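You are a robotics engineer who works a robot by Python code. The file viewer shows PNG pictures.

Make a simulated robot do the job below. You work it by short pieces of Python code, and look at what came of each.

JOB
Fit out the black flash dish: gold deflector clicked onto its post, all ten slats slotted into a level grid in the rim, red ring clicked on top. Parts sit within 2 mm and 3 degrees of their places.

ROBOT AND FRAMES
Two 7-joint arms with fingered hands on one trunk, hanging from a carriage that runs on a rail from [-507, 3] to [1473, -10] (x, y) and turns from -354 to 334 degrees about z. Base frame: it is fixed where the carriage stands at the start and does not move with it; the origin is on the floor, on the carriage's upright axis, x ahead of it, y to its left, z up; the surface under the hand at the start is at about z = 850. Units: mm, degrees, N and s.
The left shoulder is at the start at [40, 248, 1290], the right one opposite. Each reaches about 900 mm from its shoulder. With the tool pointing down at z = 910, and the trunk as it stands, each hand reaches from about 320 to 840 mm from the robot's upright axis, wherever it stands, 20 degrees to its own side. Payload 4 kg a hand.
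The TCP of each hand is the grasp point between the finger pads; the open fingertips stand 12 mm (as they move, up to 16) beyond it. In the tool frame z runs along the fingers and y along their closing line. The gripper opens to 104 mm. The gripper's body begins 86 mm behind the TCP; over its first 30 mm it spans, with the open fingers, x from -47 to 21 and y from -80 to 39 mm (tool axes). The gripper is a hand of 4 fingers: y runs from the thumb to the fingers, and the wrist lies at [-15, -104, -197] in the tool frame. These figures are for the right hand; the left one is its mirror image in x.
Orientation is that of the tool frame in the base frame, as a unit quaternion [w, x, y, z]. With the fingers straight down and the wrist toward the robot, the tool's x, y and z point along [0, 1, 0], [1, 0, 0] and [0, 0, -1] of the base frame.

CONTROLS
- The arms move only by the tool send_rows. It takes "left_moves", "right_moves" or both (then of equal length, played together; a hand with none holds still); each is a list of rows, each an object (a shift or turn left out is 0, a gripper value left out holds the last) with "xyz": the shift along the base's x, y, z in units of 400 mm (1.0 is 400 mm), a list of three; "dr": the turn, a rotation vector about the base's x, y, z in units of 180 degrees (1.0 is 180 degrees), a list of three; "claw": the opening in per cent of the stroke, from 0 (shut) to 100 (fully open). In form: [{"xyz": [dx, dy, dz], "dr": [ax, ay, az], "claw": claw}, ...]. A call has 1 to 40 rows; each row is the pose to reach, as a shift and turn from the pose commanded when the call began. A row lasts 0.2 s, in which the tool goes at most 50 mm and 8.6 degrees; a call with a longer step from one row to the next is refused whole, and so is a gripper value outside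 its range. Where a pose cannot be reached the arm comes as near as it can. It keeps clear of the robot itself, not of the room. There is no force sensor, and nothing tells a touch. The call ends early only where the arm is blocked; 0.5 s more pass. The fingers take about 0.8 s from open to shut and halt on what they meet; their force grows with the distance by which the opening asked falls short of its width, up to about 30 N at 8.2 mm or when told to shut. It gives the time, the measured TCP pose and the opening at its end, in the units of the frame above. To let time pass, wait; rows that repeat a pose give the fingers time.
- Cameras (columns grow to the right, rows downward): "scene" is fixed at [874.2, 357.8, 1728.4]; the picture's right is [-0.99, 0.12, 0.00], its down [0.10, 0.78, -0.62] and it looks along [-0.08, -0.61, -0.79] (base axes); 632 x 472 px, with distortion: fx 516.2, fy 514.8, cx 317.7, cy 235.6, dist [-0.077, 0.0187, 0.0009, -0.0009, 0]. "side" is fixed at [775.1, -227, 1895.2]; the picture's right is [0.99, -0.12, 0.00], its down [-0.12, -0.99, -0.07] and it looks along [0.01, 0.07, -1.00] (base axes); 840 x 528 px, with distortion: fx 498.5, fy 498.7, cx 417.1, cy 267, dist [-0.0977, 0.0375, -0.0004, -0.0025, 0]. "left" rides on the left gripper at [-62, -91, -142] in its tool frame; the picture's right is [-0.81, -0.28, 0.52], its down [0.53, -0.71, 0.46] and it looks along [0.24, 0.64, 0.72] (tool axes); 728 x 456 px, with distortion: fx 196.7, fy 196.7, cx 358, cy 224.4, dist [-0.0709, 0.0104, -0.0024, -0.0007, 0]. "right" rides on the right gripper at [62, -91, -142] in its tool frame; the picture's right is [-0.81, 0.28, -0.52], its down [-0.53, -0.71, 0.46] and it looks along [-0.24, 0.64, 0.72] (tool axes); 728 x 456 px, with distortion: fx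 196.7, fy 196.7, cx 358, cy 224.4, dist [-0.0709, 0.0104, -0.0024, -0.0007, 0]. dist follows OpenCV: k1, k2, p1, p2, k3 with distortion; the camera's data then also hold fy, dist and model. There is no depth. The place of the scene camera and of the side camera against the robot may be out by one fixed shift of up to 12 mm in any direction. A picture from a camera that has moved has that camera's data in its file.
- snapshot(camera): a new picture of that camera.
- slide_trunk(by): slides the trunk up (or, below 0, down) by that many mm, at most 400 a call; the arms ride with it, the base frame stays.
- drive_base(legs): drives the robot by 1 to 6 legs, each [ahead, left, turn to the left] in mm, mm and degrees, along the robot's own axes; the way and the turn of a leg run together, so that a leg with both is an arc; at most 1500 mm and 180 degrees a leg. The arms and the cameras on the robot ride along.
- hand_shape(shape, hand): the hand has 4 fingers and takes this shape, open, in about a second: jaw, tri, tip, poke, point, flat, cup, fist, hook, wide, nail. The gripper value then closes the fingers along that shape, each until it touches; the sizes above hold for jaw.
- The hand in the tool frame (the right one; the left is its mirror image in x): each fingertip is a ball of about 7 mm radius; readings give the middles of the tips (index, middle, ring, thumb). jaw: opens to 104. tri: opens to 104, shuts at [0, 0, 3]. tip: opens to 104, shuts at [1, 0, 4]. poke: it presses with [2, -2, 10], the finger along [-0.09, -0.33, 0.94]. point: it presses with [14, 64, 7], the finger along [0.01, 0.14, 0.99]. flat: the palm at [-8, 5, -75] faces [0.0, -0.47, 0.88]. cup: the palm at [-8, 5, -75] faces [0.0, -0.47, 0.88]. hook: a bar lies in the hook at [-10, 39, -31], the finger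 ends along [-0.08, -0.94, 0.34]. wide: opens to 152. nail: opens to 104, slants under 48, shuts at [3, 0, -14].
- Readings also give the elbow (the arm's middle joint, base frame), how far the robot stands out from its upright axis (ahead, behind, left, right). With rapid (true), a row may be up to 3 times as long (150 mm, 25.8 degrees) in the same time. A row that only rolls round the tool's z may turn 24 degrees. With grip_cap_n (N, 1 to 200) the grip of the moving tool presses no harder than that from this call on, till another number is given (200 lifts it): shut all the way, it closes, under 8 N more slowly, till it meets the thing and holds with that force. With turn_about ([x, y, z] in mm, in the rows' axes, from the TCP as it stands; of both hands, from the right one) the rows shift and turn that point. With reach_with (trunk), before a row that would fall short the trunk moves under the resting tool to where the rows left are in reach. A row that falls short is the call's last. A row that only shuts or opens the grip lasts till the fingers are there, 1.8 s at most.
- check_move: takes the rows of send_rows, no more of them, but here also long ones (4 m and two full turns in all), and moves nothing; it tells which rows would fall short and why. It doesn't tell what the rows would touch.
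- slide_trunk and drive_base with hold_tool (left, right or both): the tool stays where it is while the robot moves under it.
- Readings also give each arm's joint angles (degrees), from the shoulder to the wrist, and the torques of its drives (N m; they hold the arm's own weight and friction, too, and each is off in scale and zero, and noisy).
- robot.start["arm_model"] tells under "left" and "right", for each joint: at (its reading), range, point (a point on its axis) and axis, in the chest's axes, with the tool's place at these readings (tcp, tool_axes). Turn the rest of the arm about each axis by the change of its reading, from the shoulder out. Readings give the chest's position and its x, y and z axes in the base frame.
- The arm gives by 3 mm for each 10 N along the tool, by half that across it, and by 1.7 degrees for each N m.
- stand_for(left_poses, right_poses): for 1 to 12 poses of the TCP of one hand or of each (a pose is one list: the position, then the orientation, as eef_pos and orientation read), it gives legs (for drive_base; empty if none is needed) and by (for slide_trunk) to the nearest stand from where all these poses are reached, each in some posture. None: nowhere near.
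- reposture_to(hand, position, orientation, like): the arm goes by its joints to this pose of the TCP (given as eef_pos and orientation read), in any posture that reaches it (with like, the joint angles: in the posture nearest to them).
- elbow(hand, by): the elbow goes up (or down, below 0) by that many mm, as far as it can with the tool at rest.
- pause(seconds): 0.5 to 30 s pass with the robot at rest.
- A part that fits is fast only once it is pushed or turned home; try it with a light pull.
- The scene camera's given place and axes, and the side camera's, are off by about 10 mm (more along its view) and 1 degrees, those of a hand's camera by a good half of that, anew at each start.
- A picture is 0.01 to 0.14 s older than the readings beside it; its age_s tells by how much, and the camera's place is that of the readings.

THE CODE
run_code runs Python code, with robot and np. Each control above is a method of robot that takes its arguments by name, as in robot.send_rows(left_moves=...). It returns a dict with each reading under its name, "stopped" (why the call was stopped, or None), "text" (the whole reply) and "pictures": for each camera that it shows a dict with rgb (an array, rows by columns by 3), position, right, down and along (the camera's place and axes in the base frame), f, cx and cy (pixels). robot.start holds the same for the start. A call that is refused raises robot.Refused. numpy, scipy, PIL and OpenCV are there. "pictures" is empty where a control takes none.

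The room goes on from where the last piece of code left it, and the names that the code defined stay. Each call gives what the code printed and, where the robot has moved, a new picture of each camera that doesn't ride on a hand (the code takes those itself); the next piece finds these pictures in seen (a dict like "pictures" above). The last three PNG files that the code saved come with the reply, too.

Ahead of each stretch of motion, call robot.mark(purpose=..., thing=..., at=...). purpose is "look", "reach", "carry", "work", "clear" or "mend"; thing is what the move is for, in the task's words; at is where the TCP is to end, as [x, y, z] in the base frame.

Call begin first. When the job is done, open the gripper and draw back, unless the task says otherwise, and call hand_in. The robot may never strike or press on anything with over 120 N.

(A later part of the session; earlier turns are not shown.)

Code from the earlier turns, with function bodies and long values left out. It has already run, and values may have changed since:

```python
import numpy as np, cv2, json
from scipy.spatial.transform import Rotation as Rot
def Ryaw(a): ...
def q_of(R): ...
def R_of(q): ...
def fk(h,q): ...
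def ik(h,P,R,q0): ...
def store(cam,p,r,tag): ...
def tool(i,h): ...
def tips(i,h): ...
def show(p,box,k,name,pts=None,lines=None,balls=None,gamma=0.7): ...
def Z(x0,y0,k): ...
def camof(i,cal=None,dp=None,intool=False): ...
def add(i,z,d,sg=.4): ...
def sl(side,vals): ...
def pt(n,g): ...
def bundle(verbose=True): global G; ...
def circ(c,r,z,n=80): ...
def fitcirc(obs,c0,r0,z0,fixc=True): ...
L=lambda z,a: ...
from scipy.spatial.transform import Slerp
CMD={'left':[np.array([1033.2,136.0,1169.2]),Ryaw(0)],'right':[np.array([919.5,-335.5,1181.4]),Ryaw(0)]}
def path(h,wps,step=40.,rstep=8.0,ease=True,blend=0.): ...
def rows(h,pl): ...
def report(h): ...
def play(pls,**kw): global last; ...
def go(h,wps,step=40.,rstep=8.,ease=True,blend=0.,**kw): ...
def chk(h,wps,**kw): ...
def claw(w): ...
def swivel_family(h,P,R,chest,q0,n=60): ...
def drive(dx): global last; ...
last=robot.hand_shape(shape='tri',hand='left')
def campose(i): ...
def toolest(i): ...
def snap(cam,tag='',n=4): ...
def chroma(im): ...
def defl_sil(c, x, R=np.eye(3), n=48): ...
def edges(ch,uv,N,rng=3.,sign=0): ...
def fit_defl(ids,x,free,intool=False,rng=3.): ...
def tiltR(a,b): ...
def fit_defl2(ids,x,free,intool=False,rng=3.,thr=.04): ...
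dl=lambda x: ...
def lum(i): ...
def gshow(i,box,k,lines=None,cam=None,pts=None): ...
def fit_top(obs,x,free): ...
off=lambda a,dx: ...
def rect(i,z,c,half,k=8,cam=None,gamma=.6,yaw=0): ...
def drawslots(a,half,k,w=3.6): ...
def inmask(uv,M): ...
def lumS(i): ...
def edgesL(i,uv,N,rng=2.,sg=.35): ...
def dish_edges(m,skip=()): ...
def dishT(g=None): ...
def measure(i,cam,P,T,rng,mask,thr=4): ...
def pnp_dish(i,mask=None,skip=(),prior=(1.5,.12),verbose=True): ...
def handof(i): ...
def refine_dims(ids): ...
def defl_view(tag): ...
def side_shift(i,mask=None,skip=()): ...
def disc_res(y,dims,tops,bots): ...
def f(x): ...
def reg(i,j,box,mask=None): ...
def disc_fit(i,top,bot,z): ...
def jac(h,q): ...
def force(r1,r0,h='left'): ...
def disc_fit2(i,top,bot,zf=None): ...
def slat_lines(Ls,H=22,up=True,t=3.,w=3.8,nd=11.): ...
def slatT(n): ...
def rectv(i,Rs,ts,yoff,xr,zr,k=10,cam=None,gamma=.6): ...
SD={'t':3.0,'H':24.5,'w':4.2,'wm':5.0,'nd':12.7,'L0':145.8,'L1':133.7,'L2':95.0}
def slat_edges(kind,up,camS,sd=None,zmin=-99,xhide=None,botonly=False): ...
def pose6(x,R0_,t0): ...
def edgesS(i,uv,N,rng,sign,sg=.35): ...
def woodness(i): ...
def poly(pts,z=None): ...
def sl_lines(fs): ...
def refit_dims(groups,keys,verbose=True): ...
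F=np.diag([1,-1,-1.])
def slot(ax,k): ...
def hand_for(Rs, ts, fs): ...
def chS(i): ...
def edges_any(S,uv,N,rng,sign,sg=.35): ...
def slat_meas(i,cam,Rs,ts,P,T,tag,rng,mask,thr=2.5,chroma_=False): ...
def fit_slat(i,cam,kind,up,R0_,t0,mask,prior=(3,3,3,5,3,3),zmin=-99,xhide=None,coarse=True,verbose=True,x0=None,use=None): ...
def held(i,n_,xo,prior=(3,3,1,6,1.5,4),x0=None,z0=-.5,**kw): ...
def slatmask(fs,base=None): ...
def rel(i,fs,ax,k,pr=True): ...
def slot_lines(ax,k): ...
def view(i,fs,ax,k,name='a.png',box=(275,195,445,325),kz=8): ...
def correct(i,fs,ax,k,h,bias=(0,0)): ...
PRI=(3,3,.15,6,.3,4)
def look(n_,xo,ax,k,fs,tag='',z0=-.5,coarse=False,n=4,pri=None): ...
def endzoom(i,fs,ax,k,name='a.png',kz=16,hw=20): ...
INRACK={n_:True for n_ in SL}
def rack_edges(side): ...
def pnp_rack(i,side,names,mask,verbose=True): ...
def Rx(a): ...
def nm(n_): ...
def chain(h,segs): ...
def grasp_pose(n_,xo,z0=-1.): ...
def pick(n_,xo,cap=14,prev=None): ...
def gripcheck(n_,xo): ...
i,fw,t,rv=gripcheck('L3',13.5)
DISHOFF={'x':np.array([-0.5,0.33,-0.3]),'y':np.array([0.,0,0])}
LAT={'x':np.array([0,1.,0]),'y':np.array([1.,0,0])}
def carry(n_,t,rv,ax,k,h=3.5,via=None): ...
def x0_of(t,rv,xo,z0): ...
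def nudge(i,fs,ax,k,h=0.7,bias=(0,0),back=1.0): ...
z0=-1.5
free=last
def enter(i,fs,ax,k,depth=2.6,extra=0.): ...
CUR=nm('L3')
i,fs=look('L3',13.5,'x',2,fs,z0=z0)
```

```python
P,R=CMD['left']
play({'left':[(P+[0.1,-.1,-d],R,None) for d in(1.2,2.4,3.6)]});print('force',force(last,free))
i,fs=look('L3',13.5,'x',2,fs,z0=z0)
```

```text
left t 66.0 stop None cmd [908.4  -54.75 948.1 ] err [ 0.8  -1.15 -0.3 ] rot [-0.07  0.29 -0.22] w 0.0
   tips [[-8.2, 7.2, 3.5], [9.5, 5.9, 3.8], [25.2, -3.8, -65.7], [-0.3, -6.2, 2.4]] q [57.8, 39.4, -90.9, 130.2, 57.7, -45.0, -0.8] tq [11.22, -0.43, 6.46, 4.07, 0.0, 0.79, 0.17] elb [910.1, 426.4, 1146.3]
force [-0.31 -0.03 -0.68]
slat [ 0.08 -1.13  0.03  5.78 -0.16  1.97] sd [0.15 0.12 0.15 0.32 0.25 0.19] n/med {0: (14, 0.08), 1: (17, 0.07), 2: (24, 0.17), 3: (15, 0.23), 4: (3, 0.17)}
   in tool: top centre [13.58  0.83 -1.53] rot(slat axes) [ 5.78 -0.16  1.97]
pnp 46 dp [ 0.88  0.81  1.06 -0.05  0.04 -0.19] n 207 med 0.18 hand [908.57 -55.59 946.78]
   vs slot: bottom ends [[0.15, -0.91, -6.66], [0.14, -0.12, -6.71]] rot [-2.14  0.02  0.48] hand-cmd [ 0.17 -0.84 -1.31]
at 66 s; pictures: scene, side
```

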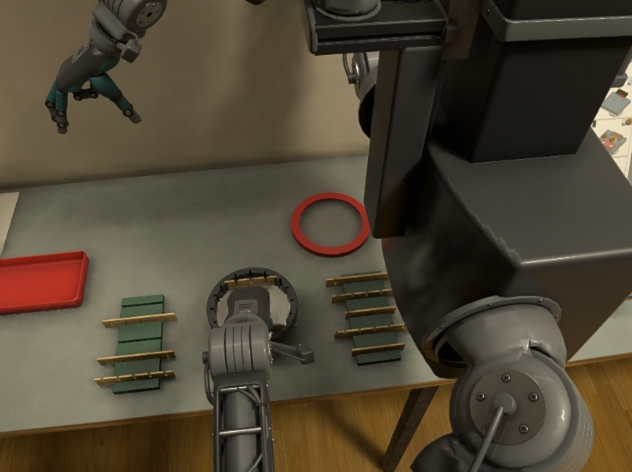

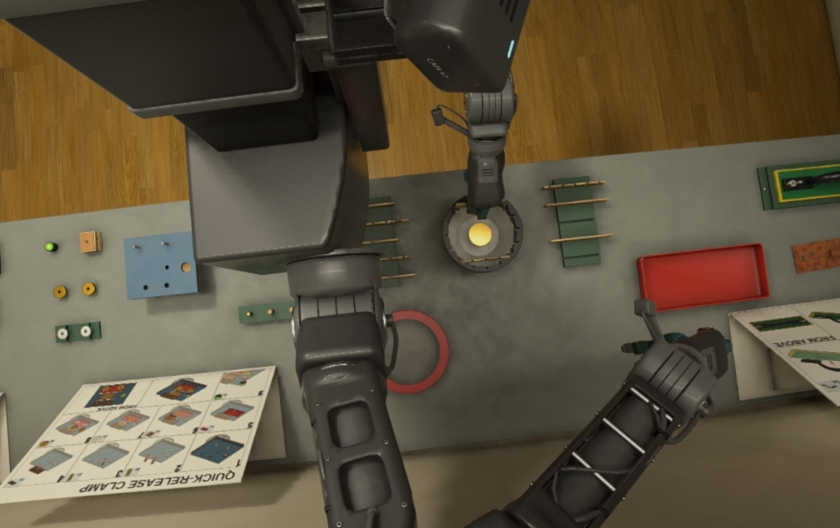

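```python
def seat_fit(i,ax,k,kind,up,mask,pr=True,prior=(1,.3,3,.5,2,.3)):
    Rs,ts=slot(ax,k);f_=fit_slat(i,camof(i),kind,up,Rs,ts,mask,prior=prior,coarse=False,verbose=False,use=[0,1,4,5])
    if pr: print('   seated',ax,k,'x',f_['x'],'n',f_['ok'].sum())
    return f_
def release(fs,ax,k,dz,w=12,dx=0):
    P,R=CMD['left'];Rs,ts=slot(ax,k);P=P+Rs@[dx,0,0];n=int(np.ceil(dz/4.5))
    pl=[(P-[0,0,dz*(j+1)/n],R,None) for j in range(n)]+[(P-[0,0,dz],R,claw(w))]
    play({'left':pl});print('force',force(last,free))
    i=snap('left','rel',n=4);fs2=dict(fs);Ph,Rh=campose(i);fs2.update(R=Rh.T@Rs,t=Rh.T@(ts-Ph),cam=camof(i,intool=True));pnp_dish(i,mask=slatmask(fs2,HREL),skip=DONE+[(ax,k)])
    seat_fit(i,ax,k,fs['kind'],fs['up'],HREL)
    show(camof(i),(270,190,455,335),7,'a.png',lines=[l@Rs.T+ts for l in slat_lines(SD['L%d'%fs['kind']],24.5,fs['up'],3,4,12.7)[:1]]);return i
z8b=Z(275,195,8)
HREL=poly([(-200,-400),(200,-350),(480,-10),(600,90),(700,220),(770,400),(740,465),(650,520),(700,555),(775,590),(775,680),(700,735),(520,775),(420,805),(340,780),(0,570),(-100,520)],z8b)
DONE=[('x',-2)]
i=release(fs,'x',2,3.0);DONE.append(('x',2))
```

```text
left t 67.5 stop None cmd [908.4  -54.75 945.1 ] err [ 0.4  -1.05 -1.3 ] rot [-0.07  0.19 -0.09] w 15.6
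   tips [[-9.0, 11.9, 4.6], [9.3, 13.5, 4.4], [24.7, -6.8, -55.8], [-0.1, -16.1, 2.4]] q [57.6, 39.5, -91.1, 130.1, 57.5, -44.8, -1.0] tq [11.59, -0.22, 6.33, 3.95, 0.1, 0.78, 0.15] elb [908.7, 426.5, 1144.5]
force [-0.39  0.42 -0.39]
pnp 47 dp [ 0.18  0.92 -0.86 -0.2   0.03 -0.12] n 147 med 0.15 hand [908.53 -55.31 944.65]
   seated x 2 x [-0.97 -0.03 -0.5   0.06 -0.5   0.01] n 39
at 68 s; pictures: scene, side, a.png
```

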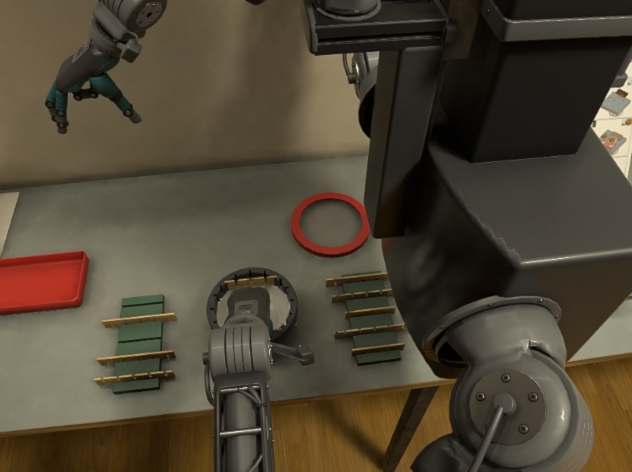

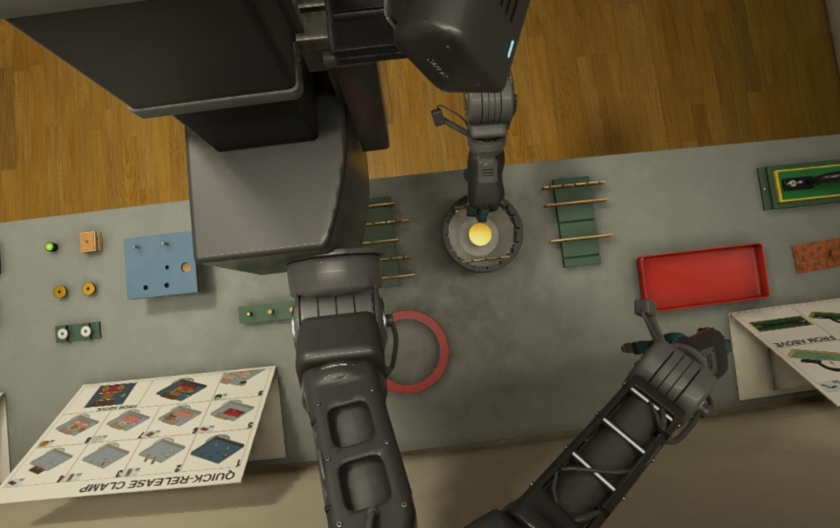

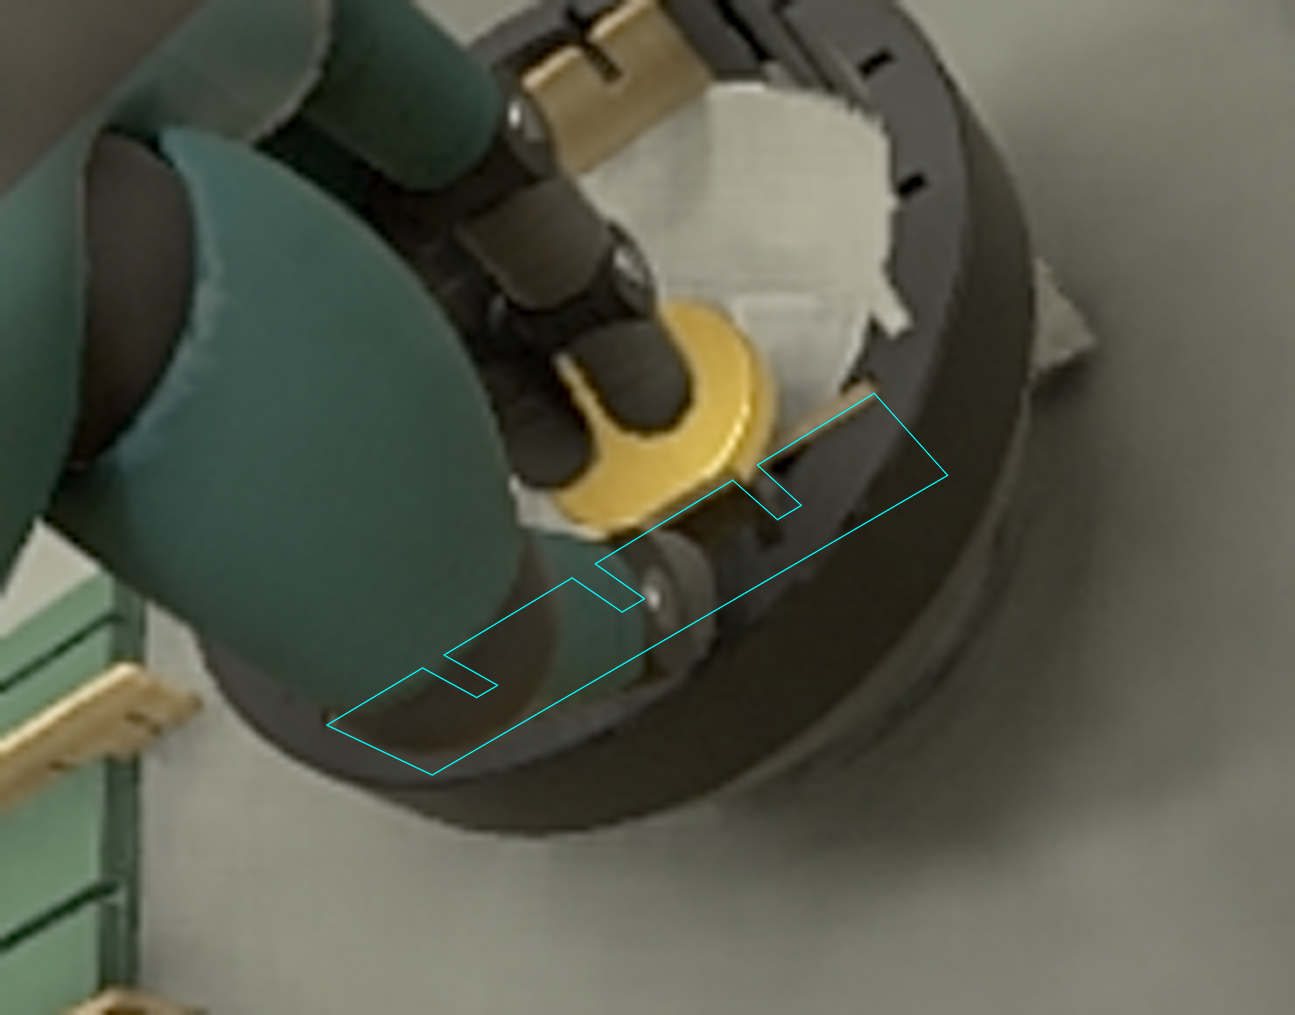

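```python
pick('L1',13.5);i,fw,t,rv=gripcheck('L1',13.5)
```

```text
left t 71.6 stop None cmd [1125.31  -26.54  880.06] err [ 0.39 -0.46 -1.06] rot [ 0.23 -0.14  0.12] w 0.2
   tips [[-9.1, 6.8, 3.4], [8.8, 6.6, 4.0], [25.9, -6.7, -62.7], [0.0, -5.9, 3.1]] q [59.8, 29.6, -84.4, 86.8, 95.7, -44.7, -47.8] tq [17.25, -0.98, 8.3, 3.45, 0.53, 0.73, 0.18] elb [937.7, 375.6, 1141.5]
rack pnp 48 dp [-0.33 -2.06 -3.65  0.    0.01 -0.32] sd [0.24 0.3  0.47] n 75 med 0.07 hand [1125.14  -29.31  876.05]
neighbours [('L2', array([0.31, 1.09, 0.6 ]), 71)]
slat [ 0.68 -3.68 -0.61  2.5   0.02  0.08] sd [0.09 0.26 0.3  0.3  0.17 0.15] n/med {0: (26, 0.1), 1: (29, 0.08), 2: (23, 0.05), 3: (18, 0.18), 4: (6, 0.17), 5: (9, 0.28)}
in tool [11.93  1.18 -1.63] [9.34 0.   0.23] hand-cmd [-0.17 -2.77 -2.41]
at 72 s; pictures: scene, side, a.png
```

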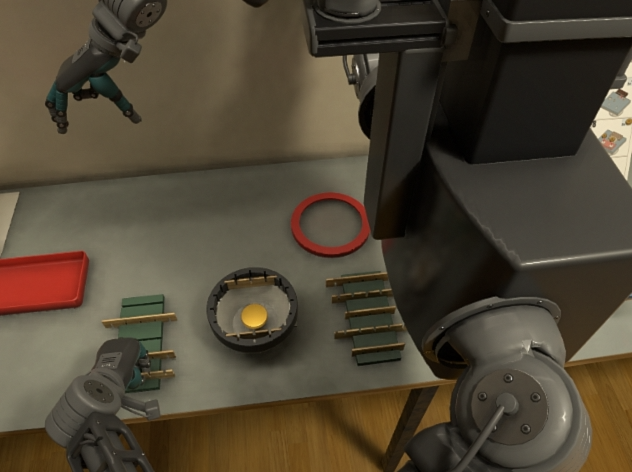

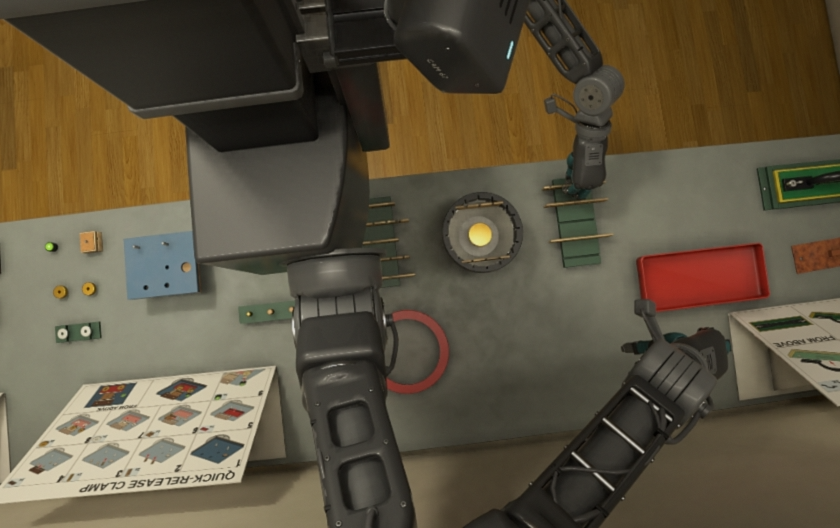

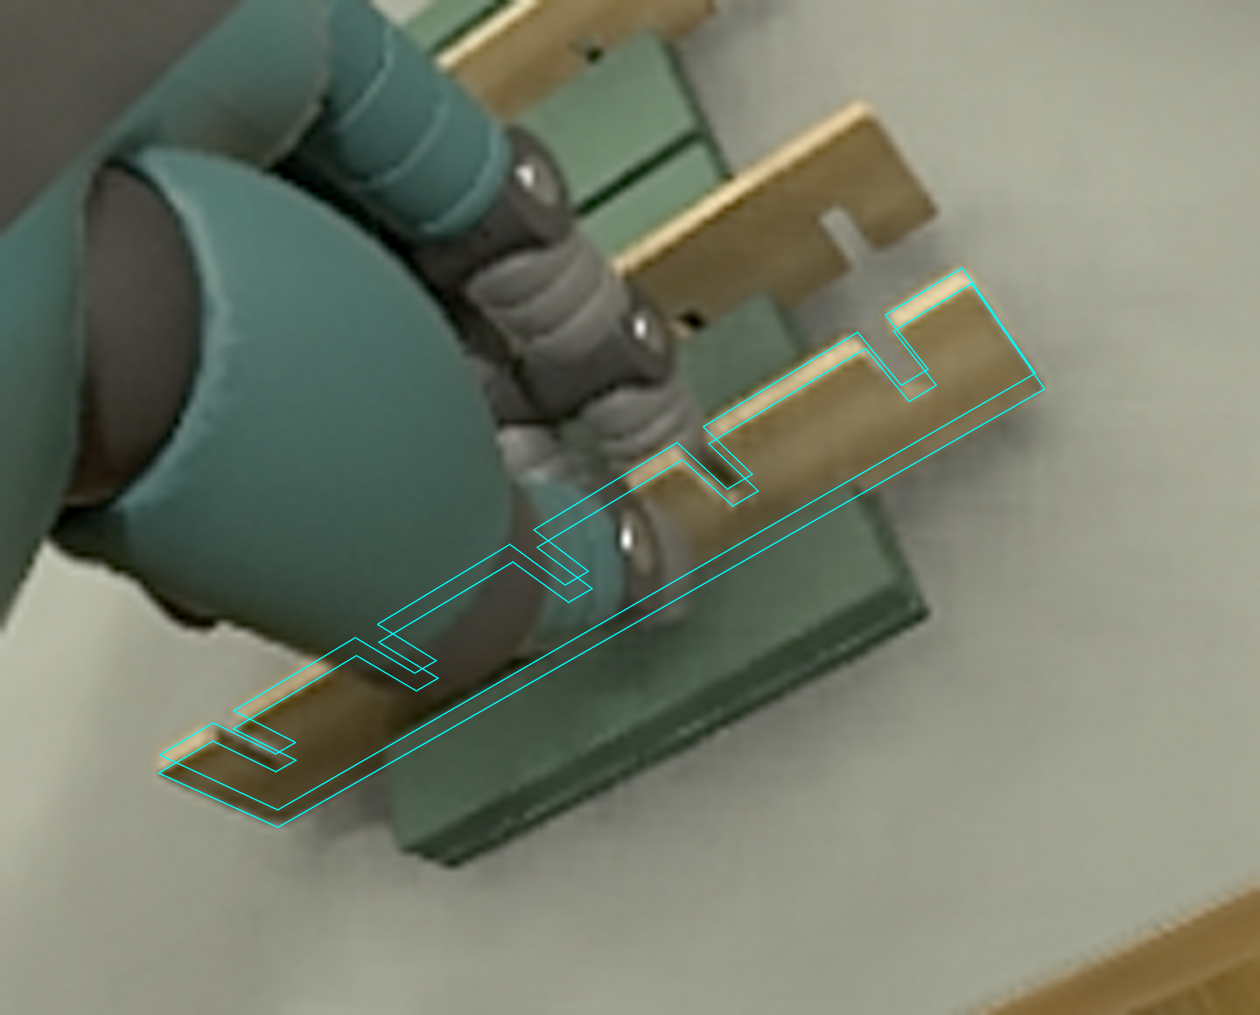

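```python
z0=-1.55;t[2]=z0;CUR=nm('L1');DISHOFF['x']=np.array([-0.3,0.1,-0.3])
def look(n_,xo,ax,k,fs,tag='',z0=-.5,coarse=False,n=4,pri=None):
    i=snap('left',tag,n=n);fs=held(i,n_,xo,prior=pri or PRI,x0=None if fs is None else fs['x'],coarse=coarse,z0=z0);pnp_dish(i,mask=slatmask(fs),skip=DONE+[(ax,k)]);rel(i,fs,ax,k);return i,fs
carry('L1',t,rv,'x',-1)
i,fs=look('L1',12,'x',-1,dict(x=x0_of(t,rv,12,z0)),z0=z0,coarse=True);view(i,fs,'x',-1,box=(270,190,455,335),kz=7);
```

```text
left t 74.9 stop None cmd [ 909.83 -137.01  957.19] err [ 0.87 -2.19 -1.09] rot [ 0.17  0.19 -0.1 ] w 0.2
   tips [[-7.5, 6.9, 4.3], [8.8, 6.6, 4.0], [25.2, -3.8, -65.6], [0.0, -5.9, 3.1]] q [61.0, 24.1, -92.6, 121.9, 52.7, -46.1, 10.2] tq [12.44, -1.68, 7.43, 4.03, -0.1, 0.98, 0.15] elb [948.0, 350.7, 1139.9]
slat [ 0.14 -1.08  0.01  8.29  0.02  2.35] sd [0.11 0.11 0.14 0.22 0.17 0.12] n/med {0: (28, 0.13), 1: (30, 0.09), 2: (65, 0.12), 3: (16, 0.21), 4: (6, 0.28), 5: (8, 0.44)}
   in tool: top centre [12.14  0.78 -1.56] rot(slat axes) [8.29 0.02 2.35]
pnp 49 dp [-0.27  0.89  0.81 -0.01 -0.11 -0.15] n 204 med 0.22 hand [ 909.73 -137.69  957.07]
   vs slot: bottom ends [[0.34, -3.2, 3.98], [0.25, 1.57, 3.25]] rot [-0.95  0.29  2.05] hand-cmd [-0.11 -0.68 -0.12]
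at 75 s; pictures: scene, side, a.png
```

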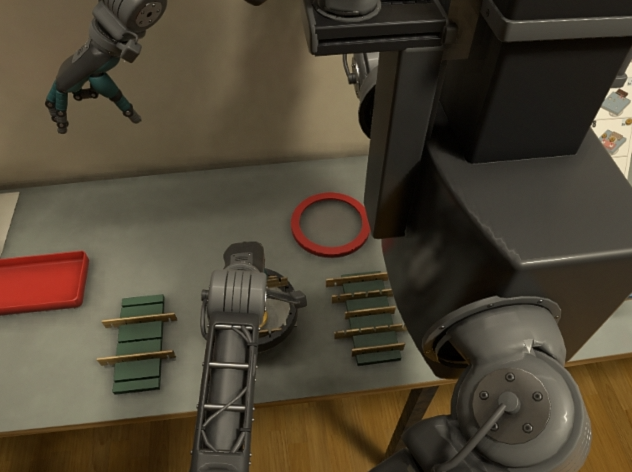

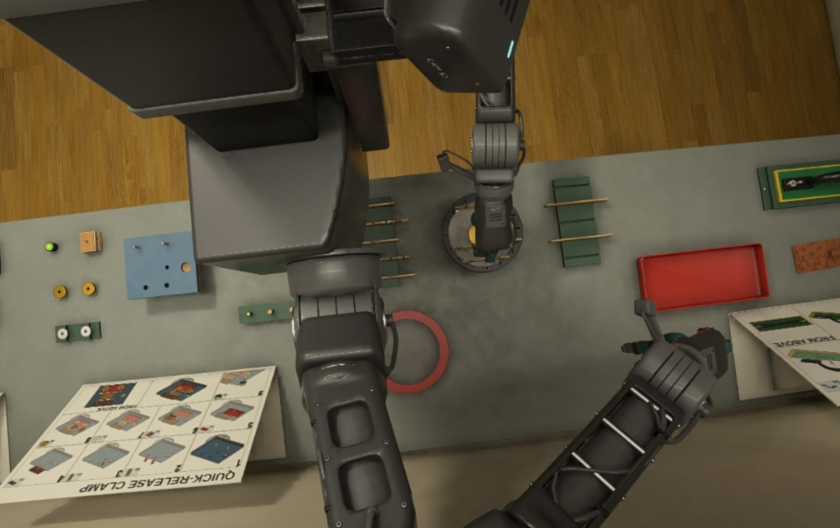

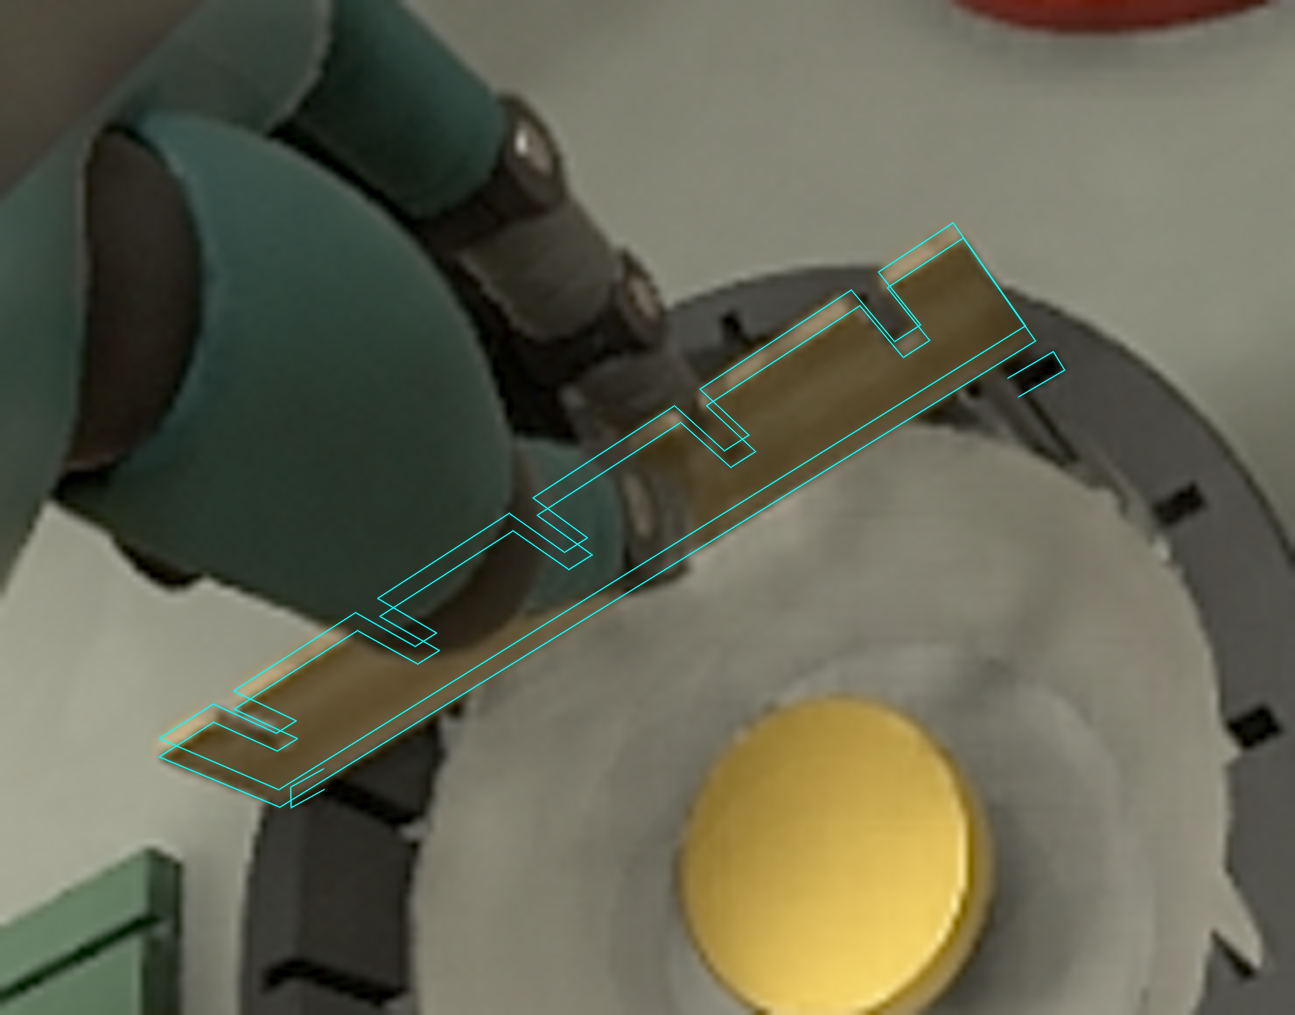

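```python
nudge(i,fs,'x',-1,h=1.0,back=1.0,bias=(0,-.4));free=last
i,fs=look('L1',12,'x',-1,fs,z0=z0)
```

```text
nudge [-0.37  0.47 -2.66] [ 0.95 -0.3  -2.05]
left t 76.0 stop None cmd [ 909.46 -136.54  954.53] err [ 0.94 -0.96 -0.43] rot [ 0.24 -0.02  0.04] w 0.2
   tips [[-7.5, 6.9, 4.3], [8.8, 6.6, 4.0], [25.2, -3.8, -65.6], [0.0, -5.9, 3.1]] q [62.0, 23.8, -93.2, 121.4, 54.7, -46.2, 7.7] tq [13.39, -2.33, 7.42, 3.51, 0.05, 0.83, 0.21] elb [952.3, 347.1, 1142.1]
slat [ 0.15 -1.09  0.06  8.2  -0.04  2.17] sd [0.12 0.12 0.16 0.22 0.18 0.13] n/med {0: (27, 0.44), 1: (30, 0.09), 2: (63, 0.07), 3: (18, 0.28), 4: (6, 0.3), 5: (8, 0.5)}
   in tool: top centre [12.15  0.79 -1.61] rot(slat axes) [ 8.2  -0.04  2.17]
pnp 50 dp [ 0.58  0.98 -0.23 -0.05 -0.06 -0.08] n 206 med 0.19 hand [ 908.7  -136.01  954.88]
   vs slot: bottom ends [[-0.49, 0.9, 1.14], [-0.49, 0.62, 2.02]] rot [-0.11 -0.38 -0.12] hand-cmd [-0.76  0.52  0.35]
at 76 s; pictures: scene, side
```

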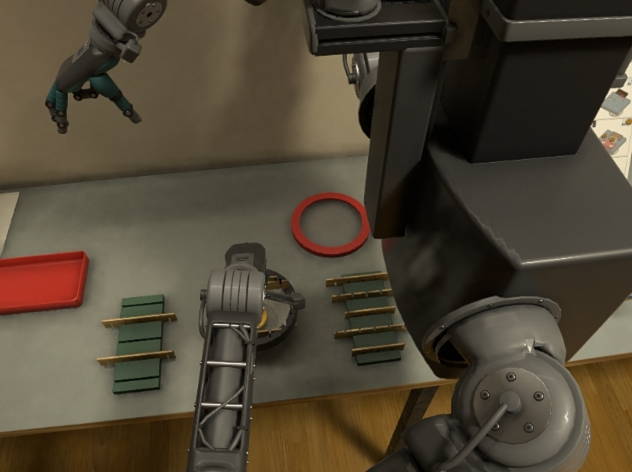

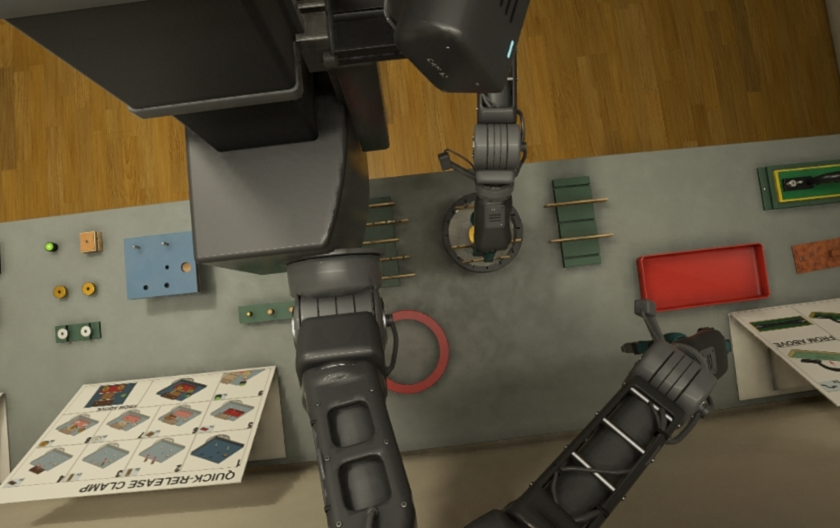

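```python
def nudge_enter(i,fs,ax,k,depth=2.8,back=0.9,h=.7,bias=(0,0),rot=1.):
    P,R=correct(i,fs,ax,k,h,bias);la=LAT[ax];print('nudge',P-CMD['left'][0],np.degrees(Rot.from_matrix(R@CMD['left'][1].T).as_rotvec()))
    robot.mark(purpose='work',thing=CUR,at=[float(v) for v in P-[0,0,h+20]])
    pl=[(P-la*back+[0,0,.8],R,None),(P-la*back/2+[0,0,.4],R,None),(P,R,None)]+[(P+la*.08*f_-[0,0,(h+depth)*f_],R,None) for f_ in(.1,.4,.7,1)]
    play({'left':pl});print('force',force(last,free))
nudge_enter(i,fs,'x',-1)
i,fs=look('L1',12,'x',-1,fs,z0=z0);endzoom(i,fs,'x',-1)
```

```text
nudge [ 0.64 -0.83 -0.8 ] [0.12 0.38 0.12]
left t 77.9 stop None cmd [ 910.09 -137.29  950.23] err [ 1.51 -1.71 -0.43] rot [ 0.25 -0.17  0.01] w 0.2
   tips [[-7.5, 6.9, 4.3], [8.8, 6.6, 4.0], [25.2, -3.8, -65.6], [0.0, -5.9, 3.1]] q [61.8, 23.4, -93.4, 120.3, 55.4, -45.8, 7.0] tq [12.53, -1.69, 7.45, 3.44, 0.01, 1.01, 0.13] elb [952.3, 342.2, 1143.1]
force [ 0.2  -1.16 -0.87]
slat [-0.33 -1.7   0.15  9.99 -3.9   2.55] sd [0.12 0.16 0.22 0.23 0.25 0.18] n/med {0: (26, 0.12), 1: (29, 0.06), 2: (57, 0.07), 3: (16, 0.27), 4: (6, 0.27), 5: (9, 0.42)}
   in tool: top centre [11.67  1.4  -1.7 ] rot(slat axes) [ 9.99 -3.9   2.55]
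pnp 51 dp [-0.42  0.37  0.42 -0.09 -0.03 -0.09] n 211 med 0.22 hand [ 910.65 -137.56  950.37]
   vs slot: bottom ends [[2.57, -1.1, -7.19], [2.27, -0.01, 1.6]] rot [ 1.74 -3.77  0.52] hand-cmd [ 0.55 -0.27  0.14]
at 78 s; pictures: scene, side, a.png
```

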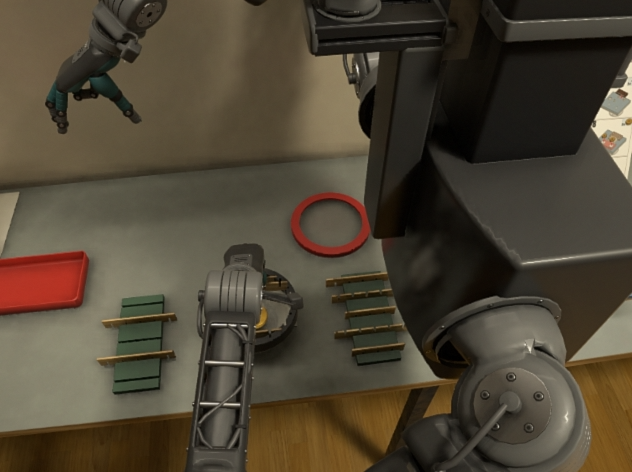

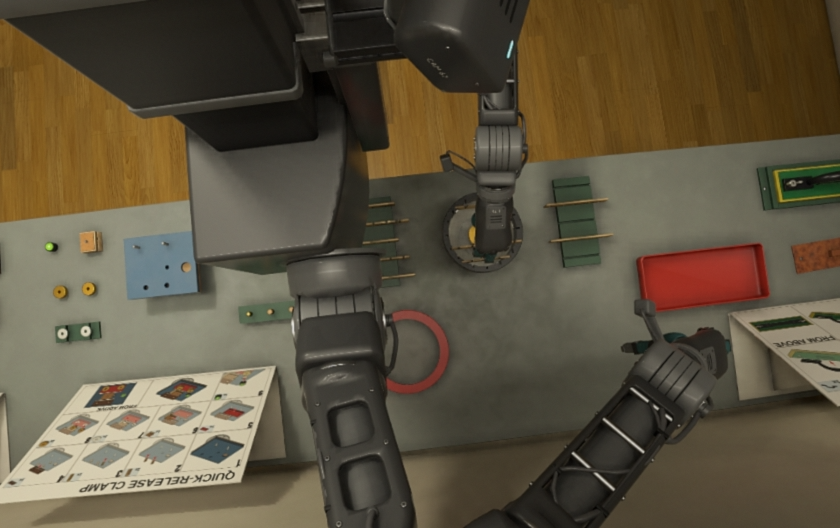

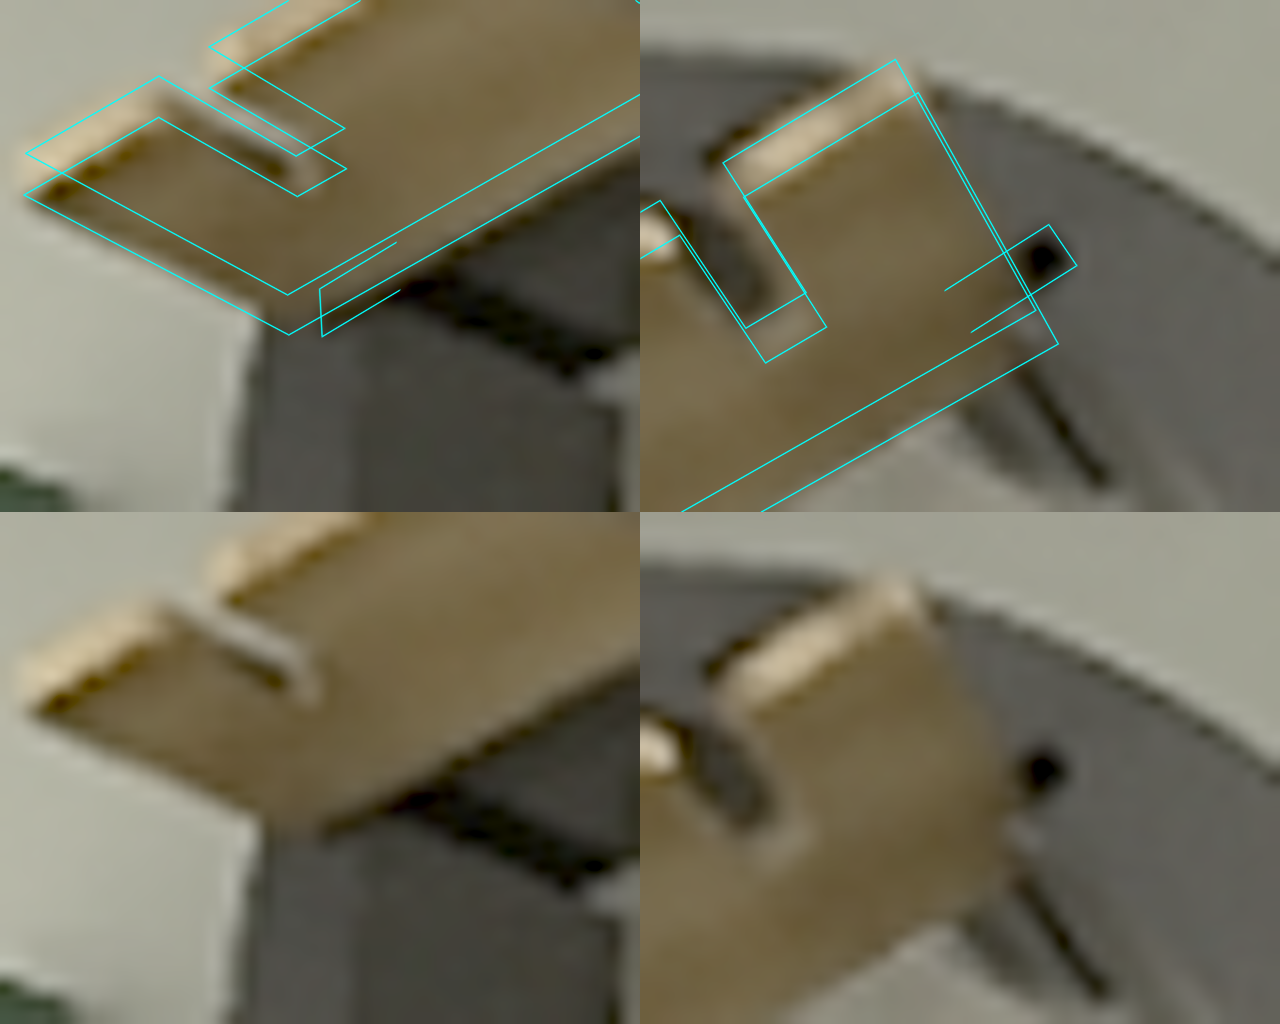

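```python
for zz,pri in((-2.4,(3,3,.15,6,5,4)),(-2.4,(3,3,1,6,5,4))):
    x0=fs['x'].copy();x0[2]=0
    f2=held(i,'L1',12,prior=pri,x0=x0,coarse=False,z0=zz);rel(i,f2,'x',-1)
```

```text
slat [-0.39 -1.23 -0.02  9.7  -3.53  2.27] sd [0.12 0.11 0.14 0.22 0.22 0.16] n/med {0: (27, 0.12), 1: (29, 0.06), 2: (57, 0.07), 3: (16, 0.24), 4: (6, 0.19), 5: (9, 0.35)}
   in tool: top centre [11.61  0.93 -2.38] rot(slat axes) [ 9.7  -3.53  2.27]
   vs slot: bottom ends [[2.35, -0.32, -6.18], [2.12, 0.09, 1.79]] rot [ 1.45 -3.41  0.22] hand-cmd [ 0.55 -0.27  0.14]
slat [-0.38 -1.31 -0.13  9.75 -3.62  2.33] sd [0.12 0.29 0.42 0.27 0.35 0.26] n/med {0: (27, 0.13), 1: (29, 0.06), 2: (57, 0.07), 3: (16, 0.25), 4: (6, 0.19), 5: (9, 0.37)}
   in tool: top centre [11.62  1.01 -2.27] rot(slat axes) [ 9.75 -3.62  2.33]
   vs slot: bottom ends [[2.39, -0.47, -6.37], [2.14, 0.09, 1.78]] rot [ 1.5  -3.49  0.28] hand-cmd [ 0.55 -0.27  0.14]
at 78 s; pictures: none, as the robot has not moved
```

```python
robot.mark(purpose='mend',thing=CUR,at=[float(v) for v in CMD['left'][0]+[-1.5,0,0]])
P,R=CMD['left']
play({'left':[(P+[-.7,0.1,0.2],R,None),(P+[-1.4,0.25,0.2],R,None)]});print('force',force(last,free))
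z0=-2.3;PV=(3,3,.2,6,5,4)
i,fs=look('L1',12,'x',-1,f2,z0=z0,pri=PV);endzoom(i,fs,'x',-1)
```

```text
left t 78.6 stop None cmd [ 908.69 -137.04  950.43] err [ 1.11 -0.36 -0.73] rot [ 0.25 -0.05  0.  ] w 0.2
   tips [[-9.1, 6.9, 2.9], [8.7, 5.7, 3.7], [25.2, -3.8, -65.6], [0.0, -5.9, 3.1]] q [61.7, 23.5, -93.5, 120.6, 55.0, -45.9, 7.3] tq [12.57, -1.77, 7.48, 3.7, -0.04, 0.9, 0.2] elb [951.4, 344.0, 1142.3]
force [ 0.05 -0.43 -0.36]
slat [ 0.18 -0.6   0.02  8.31 -1.71  2.08] sd [0.12 0.14 0.19 0.22 0.21 0.15] n/med {0: (29, 0.08), 1: (31, 0.09), 2: (62, 0.09), 3: (17, 0.22), 4: (6, 0.5), 5: (8, 0.09)}
   in tool: top centre [12.18  0.3  -2.32] rot(slat axes) [ 8.31 -1.71  2.08]
pnp 52 dp [ 0.85  0.36 -0.58 -0.12 -0.14 -0.01] n 209 med 0.21 hand [ 908.73 -137.2   950.27]
   vs slot: bottom ends [[0.16, 0.3, -4.34], [0.11, 0.17, -0.62]] rot [ 0.06 -1.59 -0.06] hand-cmd [ 0.04 -0.16 -0.16]
at 79 s; pictures: scene, side, a.png
```

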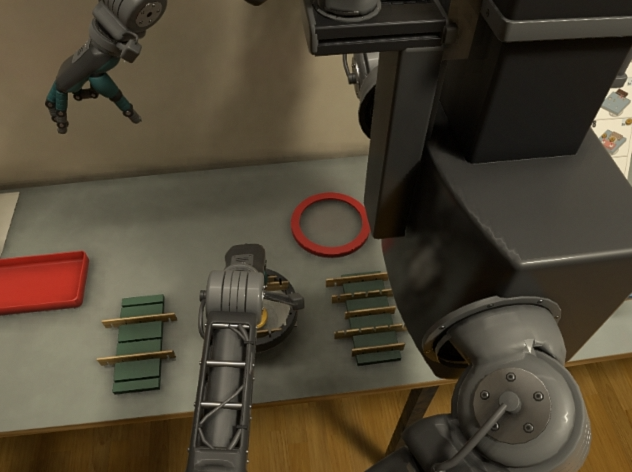

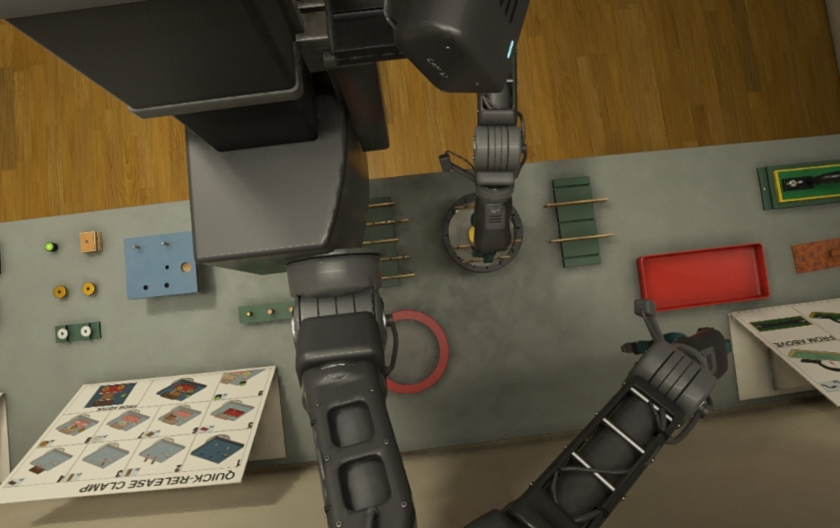

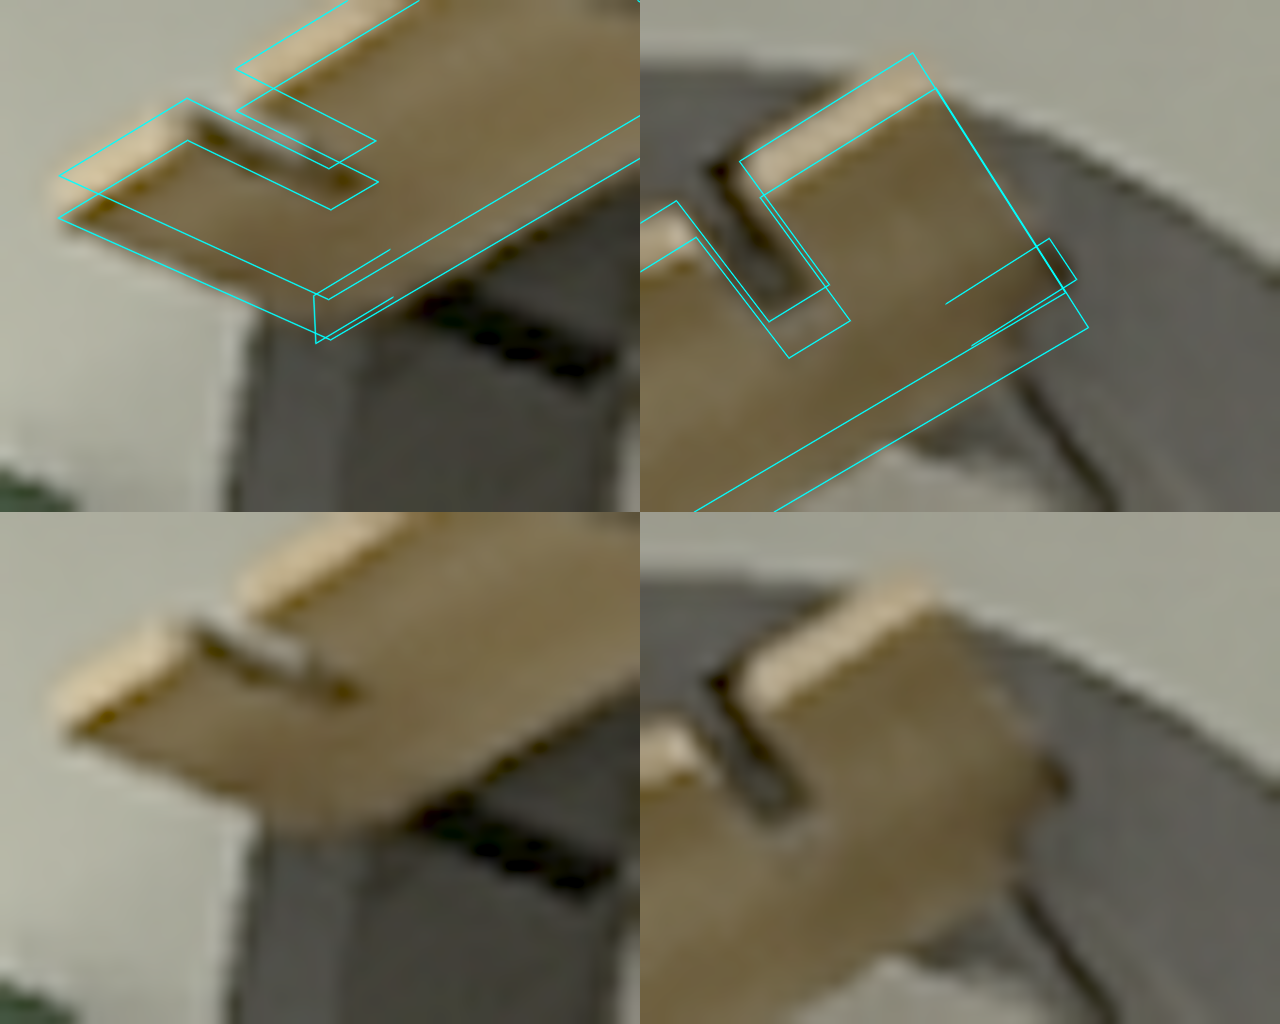

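```python
robot.mark(purpose='work',thing=CUR,at=[float(v) for v in CMD['left'][0]-[0,0,21]])
P,R=CMD['left'];R2=Rot.from_euler('y',1.1,degrees=True).as_matrix()@R
play({'left':[(P+[.2,0,-1.5],R,None),(P+[.4,0,-4],R2,None),(P+[.4,0,-7],R2,None)]});print('force',force(last,free))
i,fs=look('L1',12,'x',-1,fs,z0=-2.0,pri=PV)
```

```text
left t 79.5 stop None cmd [ 909.09 -137.04  943.43] err [ 0.11 -1.16 -1.03] rot [-0.29  0.01  0.04] w 0.2
   tips [[-7.4, 6.5, 2.8], [8.7, 5.7, 3.7], [25.2, -3.8, -65.6], [0.0, -5.9, 3.1]] q [61.0, 23.7, -93.8, 119.7, 56.0, -44.6, 6.3] tq [13.15, -1.76, 7.45, 4.32, 0.18, 1.03, 0.13] elb [950.7, 344.8, 1138.0]
force [-0.54  0.56  1.28]
slat [ 0.42 -0.35  0.06  8.12  0.01  1.92] sd [0.12 0.15 0.2  0.22 0.23 0.17] n/med {0: (28, 0.09), 1: (30, 0.09), 2: (65, 0.1), 3: (11, 0.41), 4: (6, 0.21), 5: (8, 0.14)}
   in tool: top centre [12.42  0.05 -2.06] rot(slat axes) [8.12 0.01 1.92]
pnp 53 dp [ 0.78  1.8   0.62 -0.11 -0.05 -0.12] n 213 med 0.2 hand [ 908.73 -137.13  943.67]
   vs slot: bottom ends [[-0.82, 0.62, -8.09], [-0.86, -0.08, -11.19]] rot [-0.56  1.33 -0.29] hand-cmd [-0.37 -0.09  0.24]
at 80 s; pictures: scene, side
```

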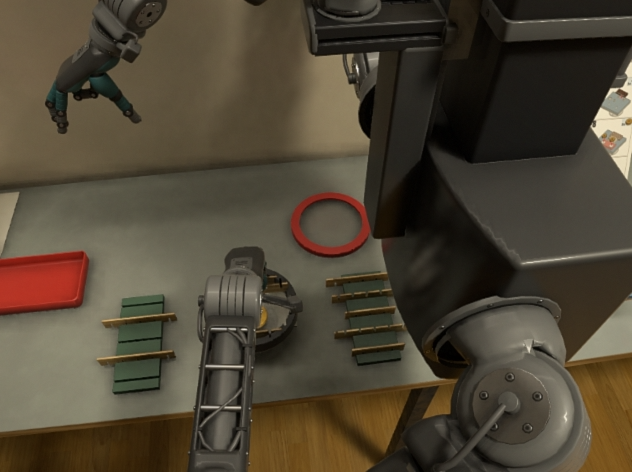

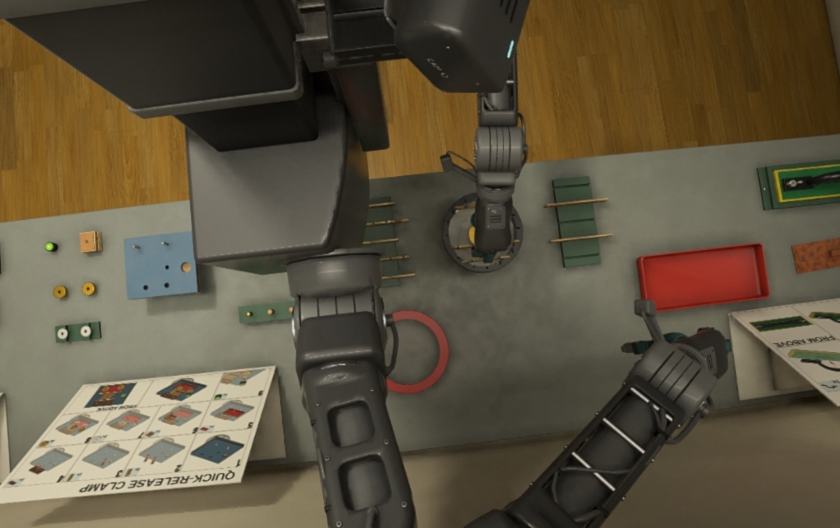

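```python
def release(fs,ax,k,dz,w=10,dx=0,R2=None):
    P,R=CMD['left'];Rs,ts=slot(ax,k);P=P+Rs@[dx,0,0];n=int(np.ceil(dz/4.5));R=R if R2 is None else R2
    pl=[(P-[0,0,dz*(j+1)/n],R,None) for j in range(n)]+[(P-[0,0,dz],R,claw(w))]
    play({'left':pl});print('force',force(last,free))
    i=snap('left','rel',n=4);fs2=dict(fs);Ph,Rh=campose(i);fs2.update(R=Rh.T@Rs,t=Rh.T@(ts-Ph),cam=camof(i,intool=True));pnp_dish(i,mask=slatmask(fs2,HREL),skip=DONE+[(ax,k)])
    seat_fit(i,ax,k,fs['kind'],fs['up'],HREL)
    show(camof(i),(270,190,455,335),7,'a.png',lines=[l@Rs.T+ts for l in slat_lines(SD['L%d'%fs['kind']],24.5,fs['up'],3,4,12.7)[:1]]);DONE.append((ax,k));return i
i=release(fs,'x',-1,13.0,w=9,dx=0.1,R2=R)
```

```text
left t 81.5 stop None cmd [ 909.19 -137.04  930.43] err [ 0.91 -0.76 -1.03] rot [ 0.14 -0.05  0.01] w 8.3
   tips [[-8.7, 10.5, 4.5], [8.8, 11.2, 4.2], [25.3, -6.9, -56.5], [1.4, -12.0, 3.3]] q [59.9, 23.5, -94.7, 118.8, 53.5, -44.2, 6.2] tq [12.77, -1.99, 7.48, 4.06, 0.02, 0.86, 0.18] elb [946.3, 342.2, 1131.7]
force [-0.25  0.31  0.41]
pnp 54 dp [-0.31  1.54  0.71 -0.02 -0.01 -0.04] n 219 med 0.22 hand [ 909.31 -137.11  930.73]
   seated x -1 x [-0.04 -0.11 -0.05 -0.08  0.23 -0.32] n 63
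at 82 s; pictures: scene, side, a.png
```

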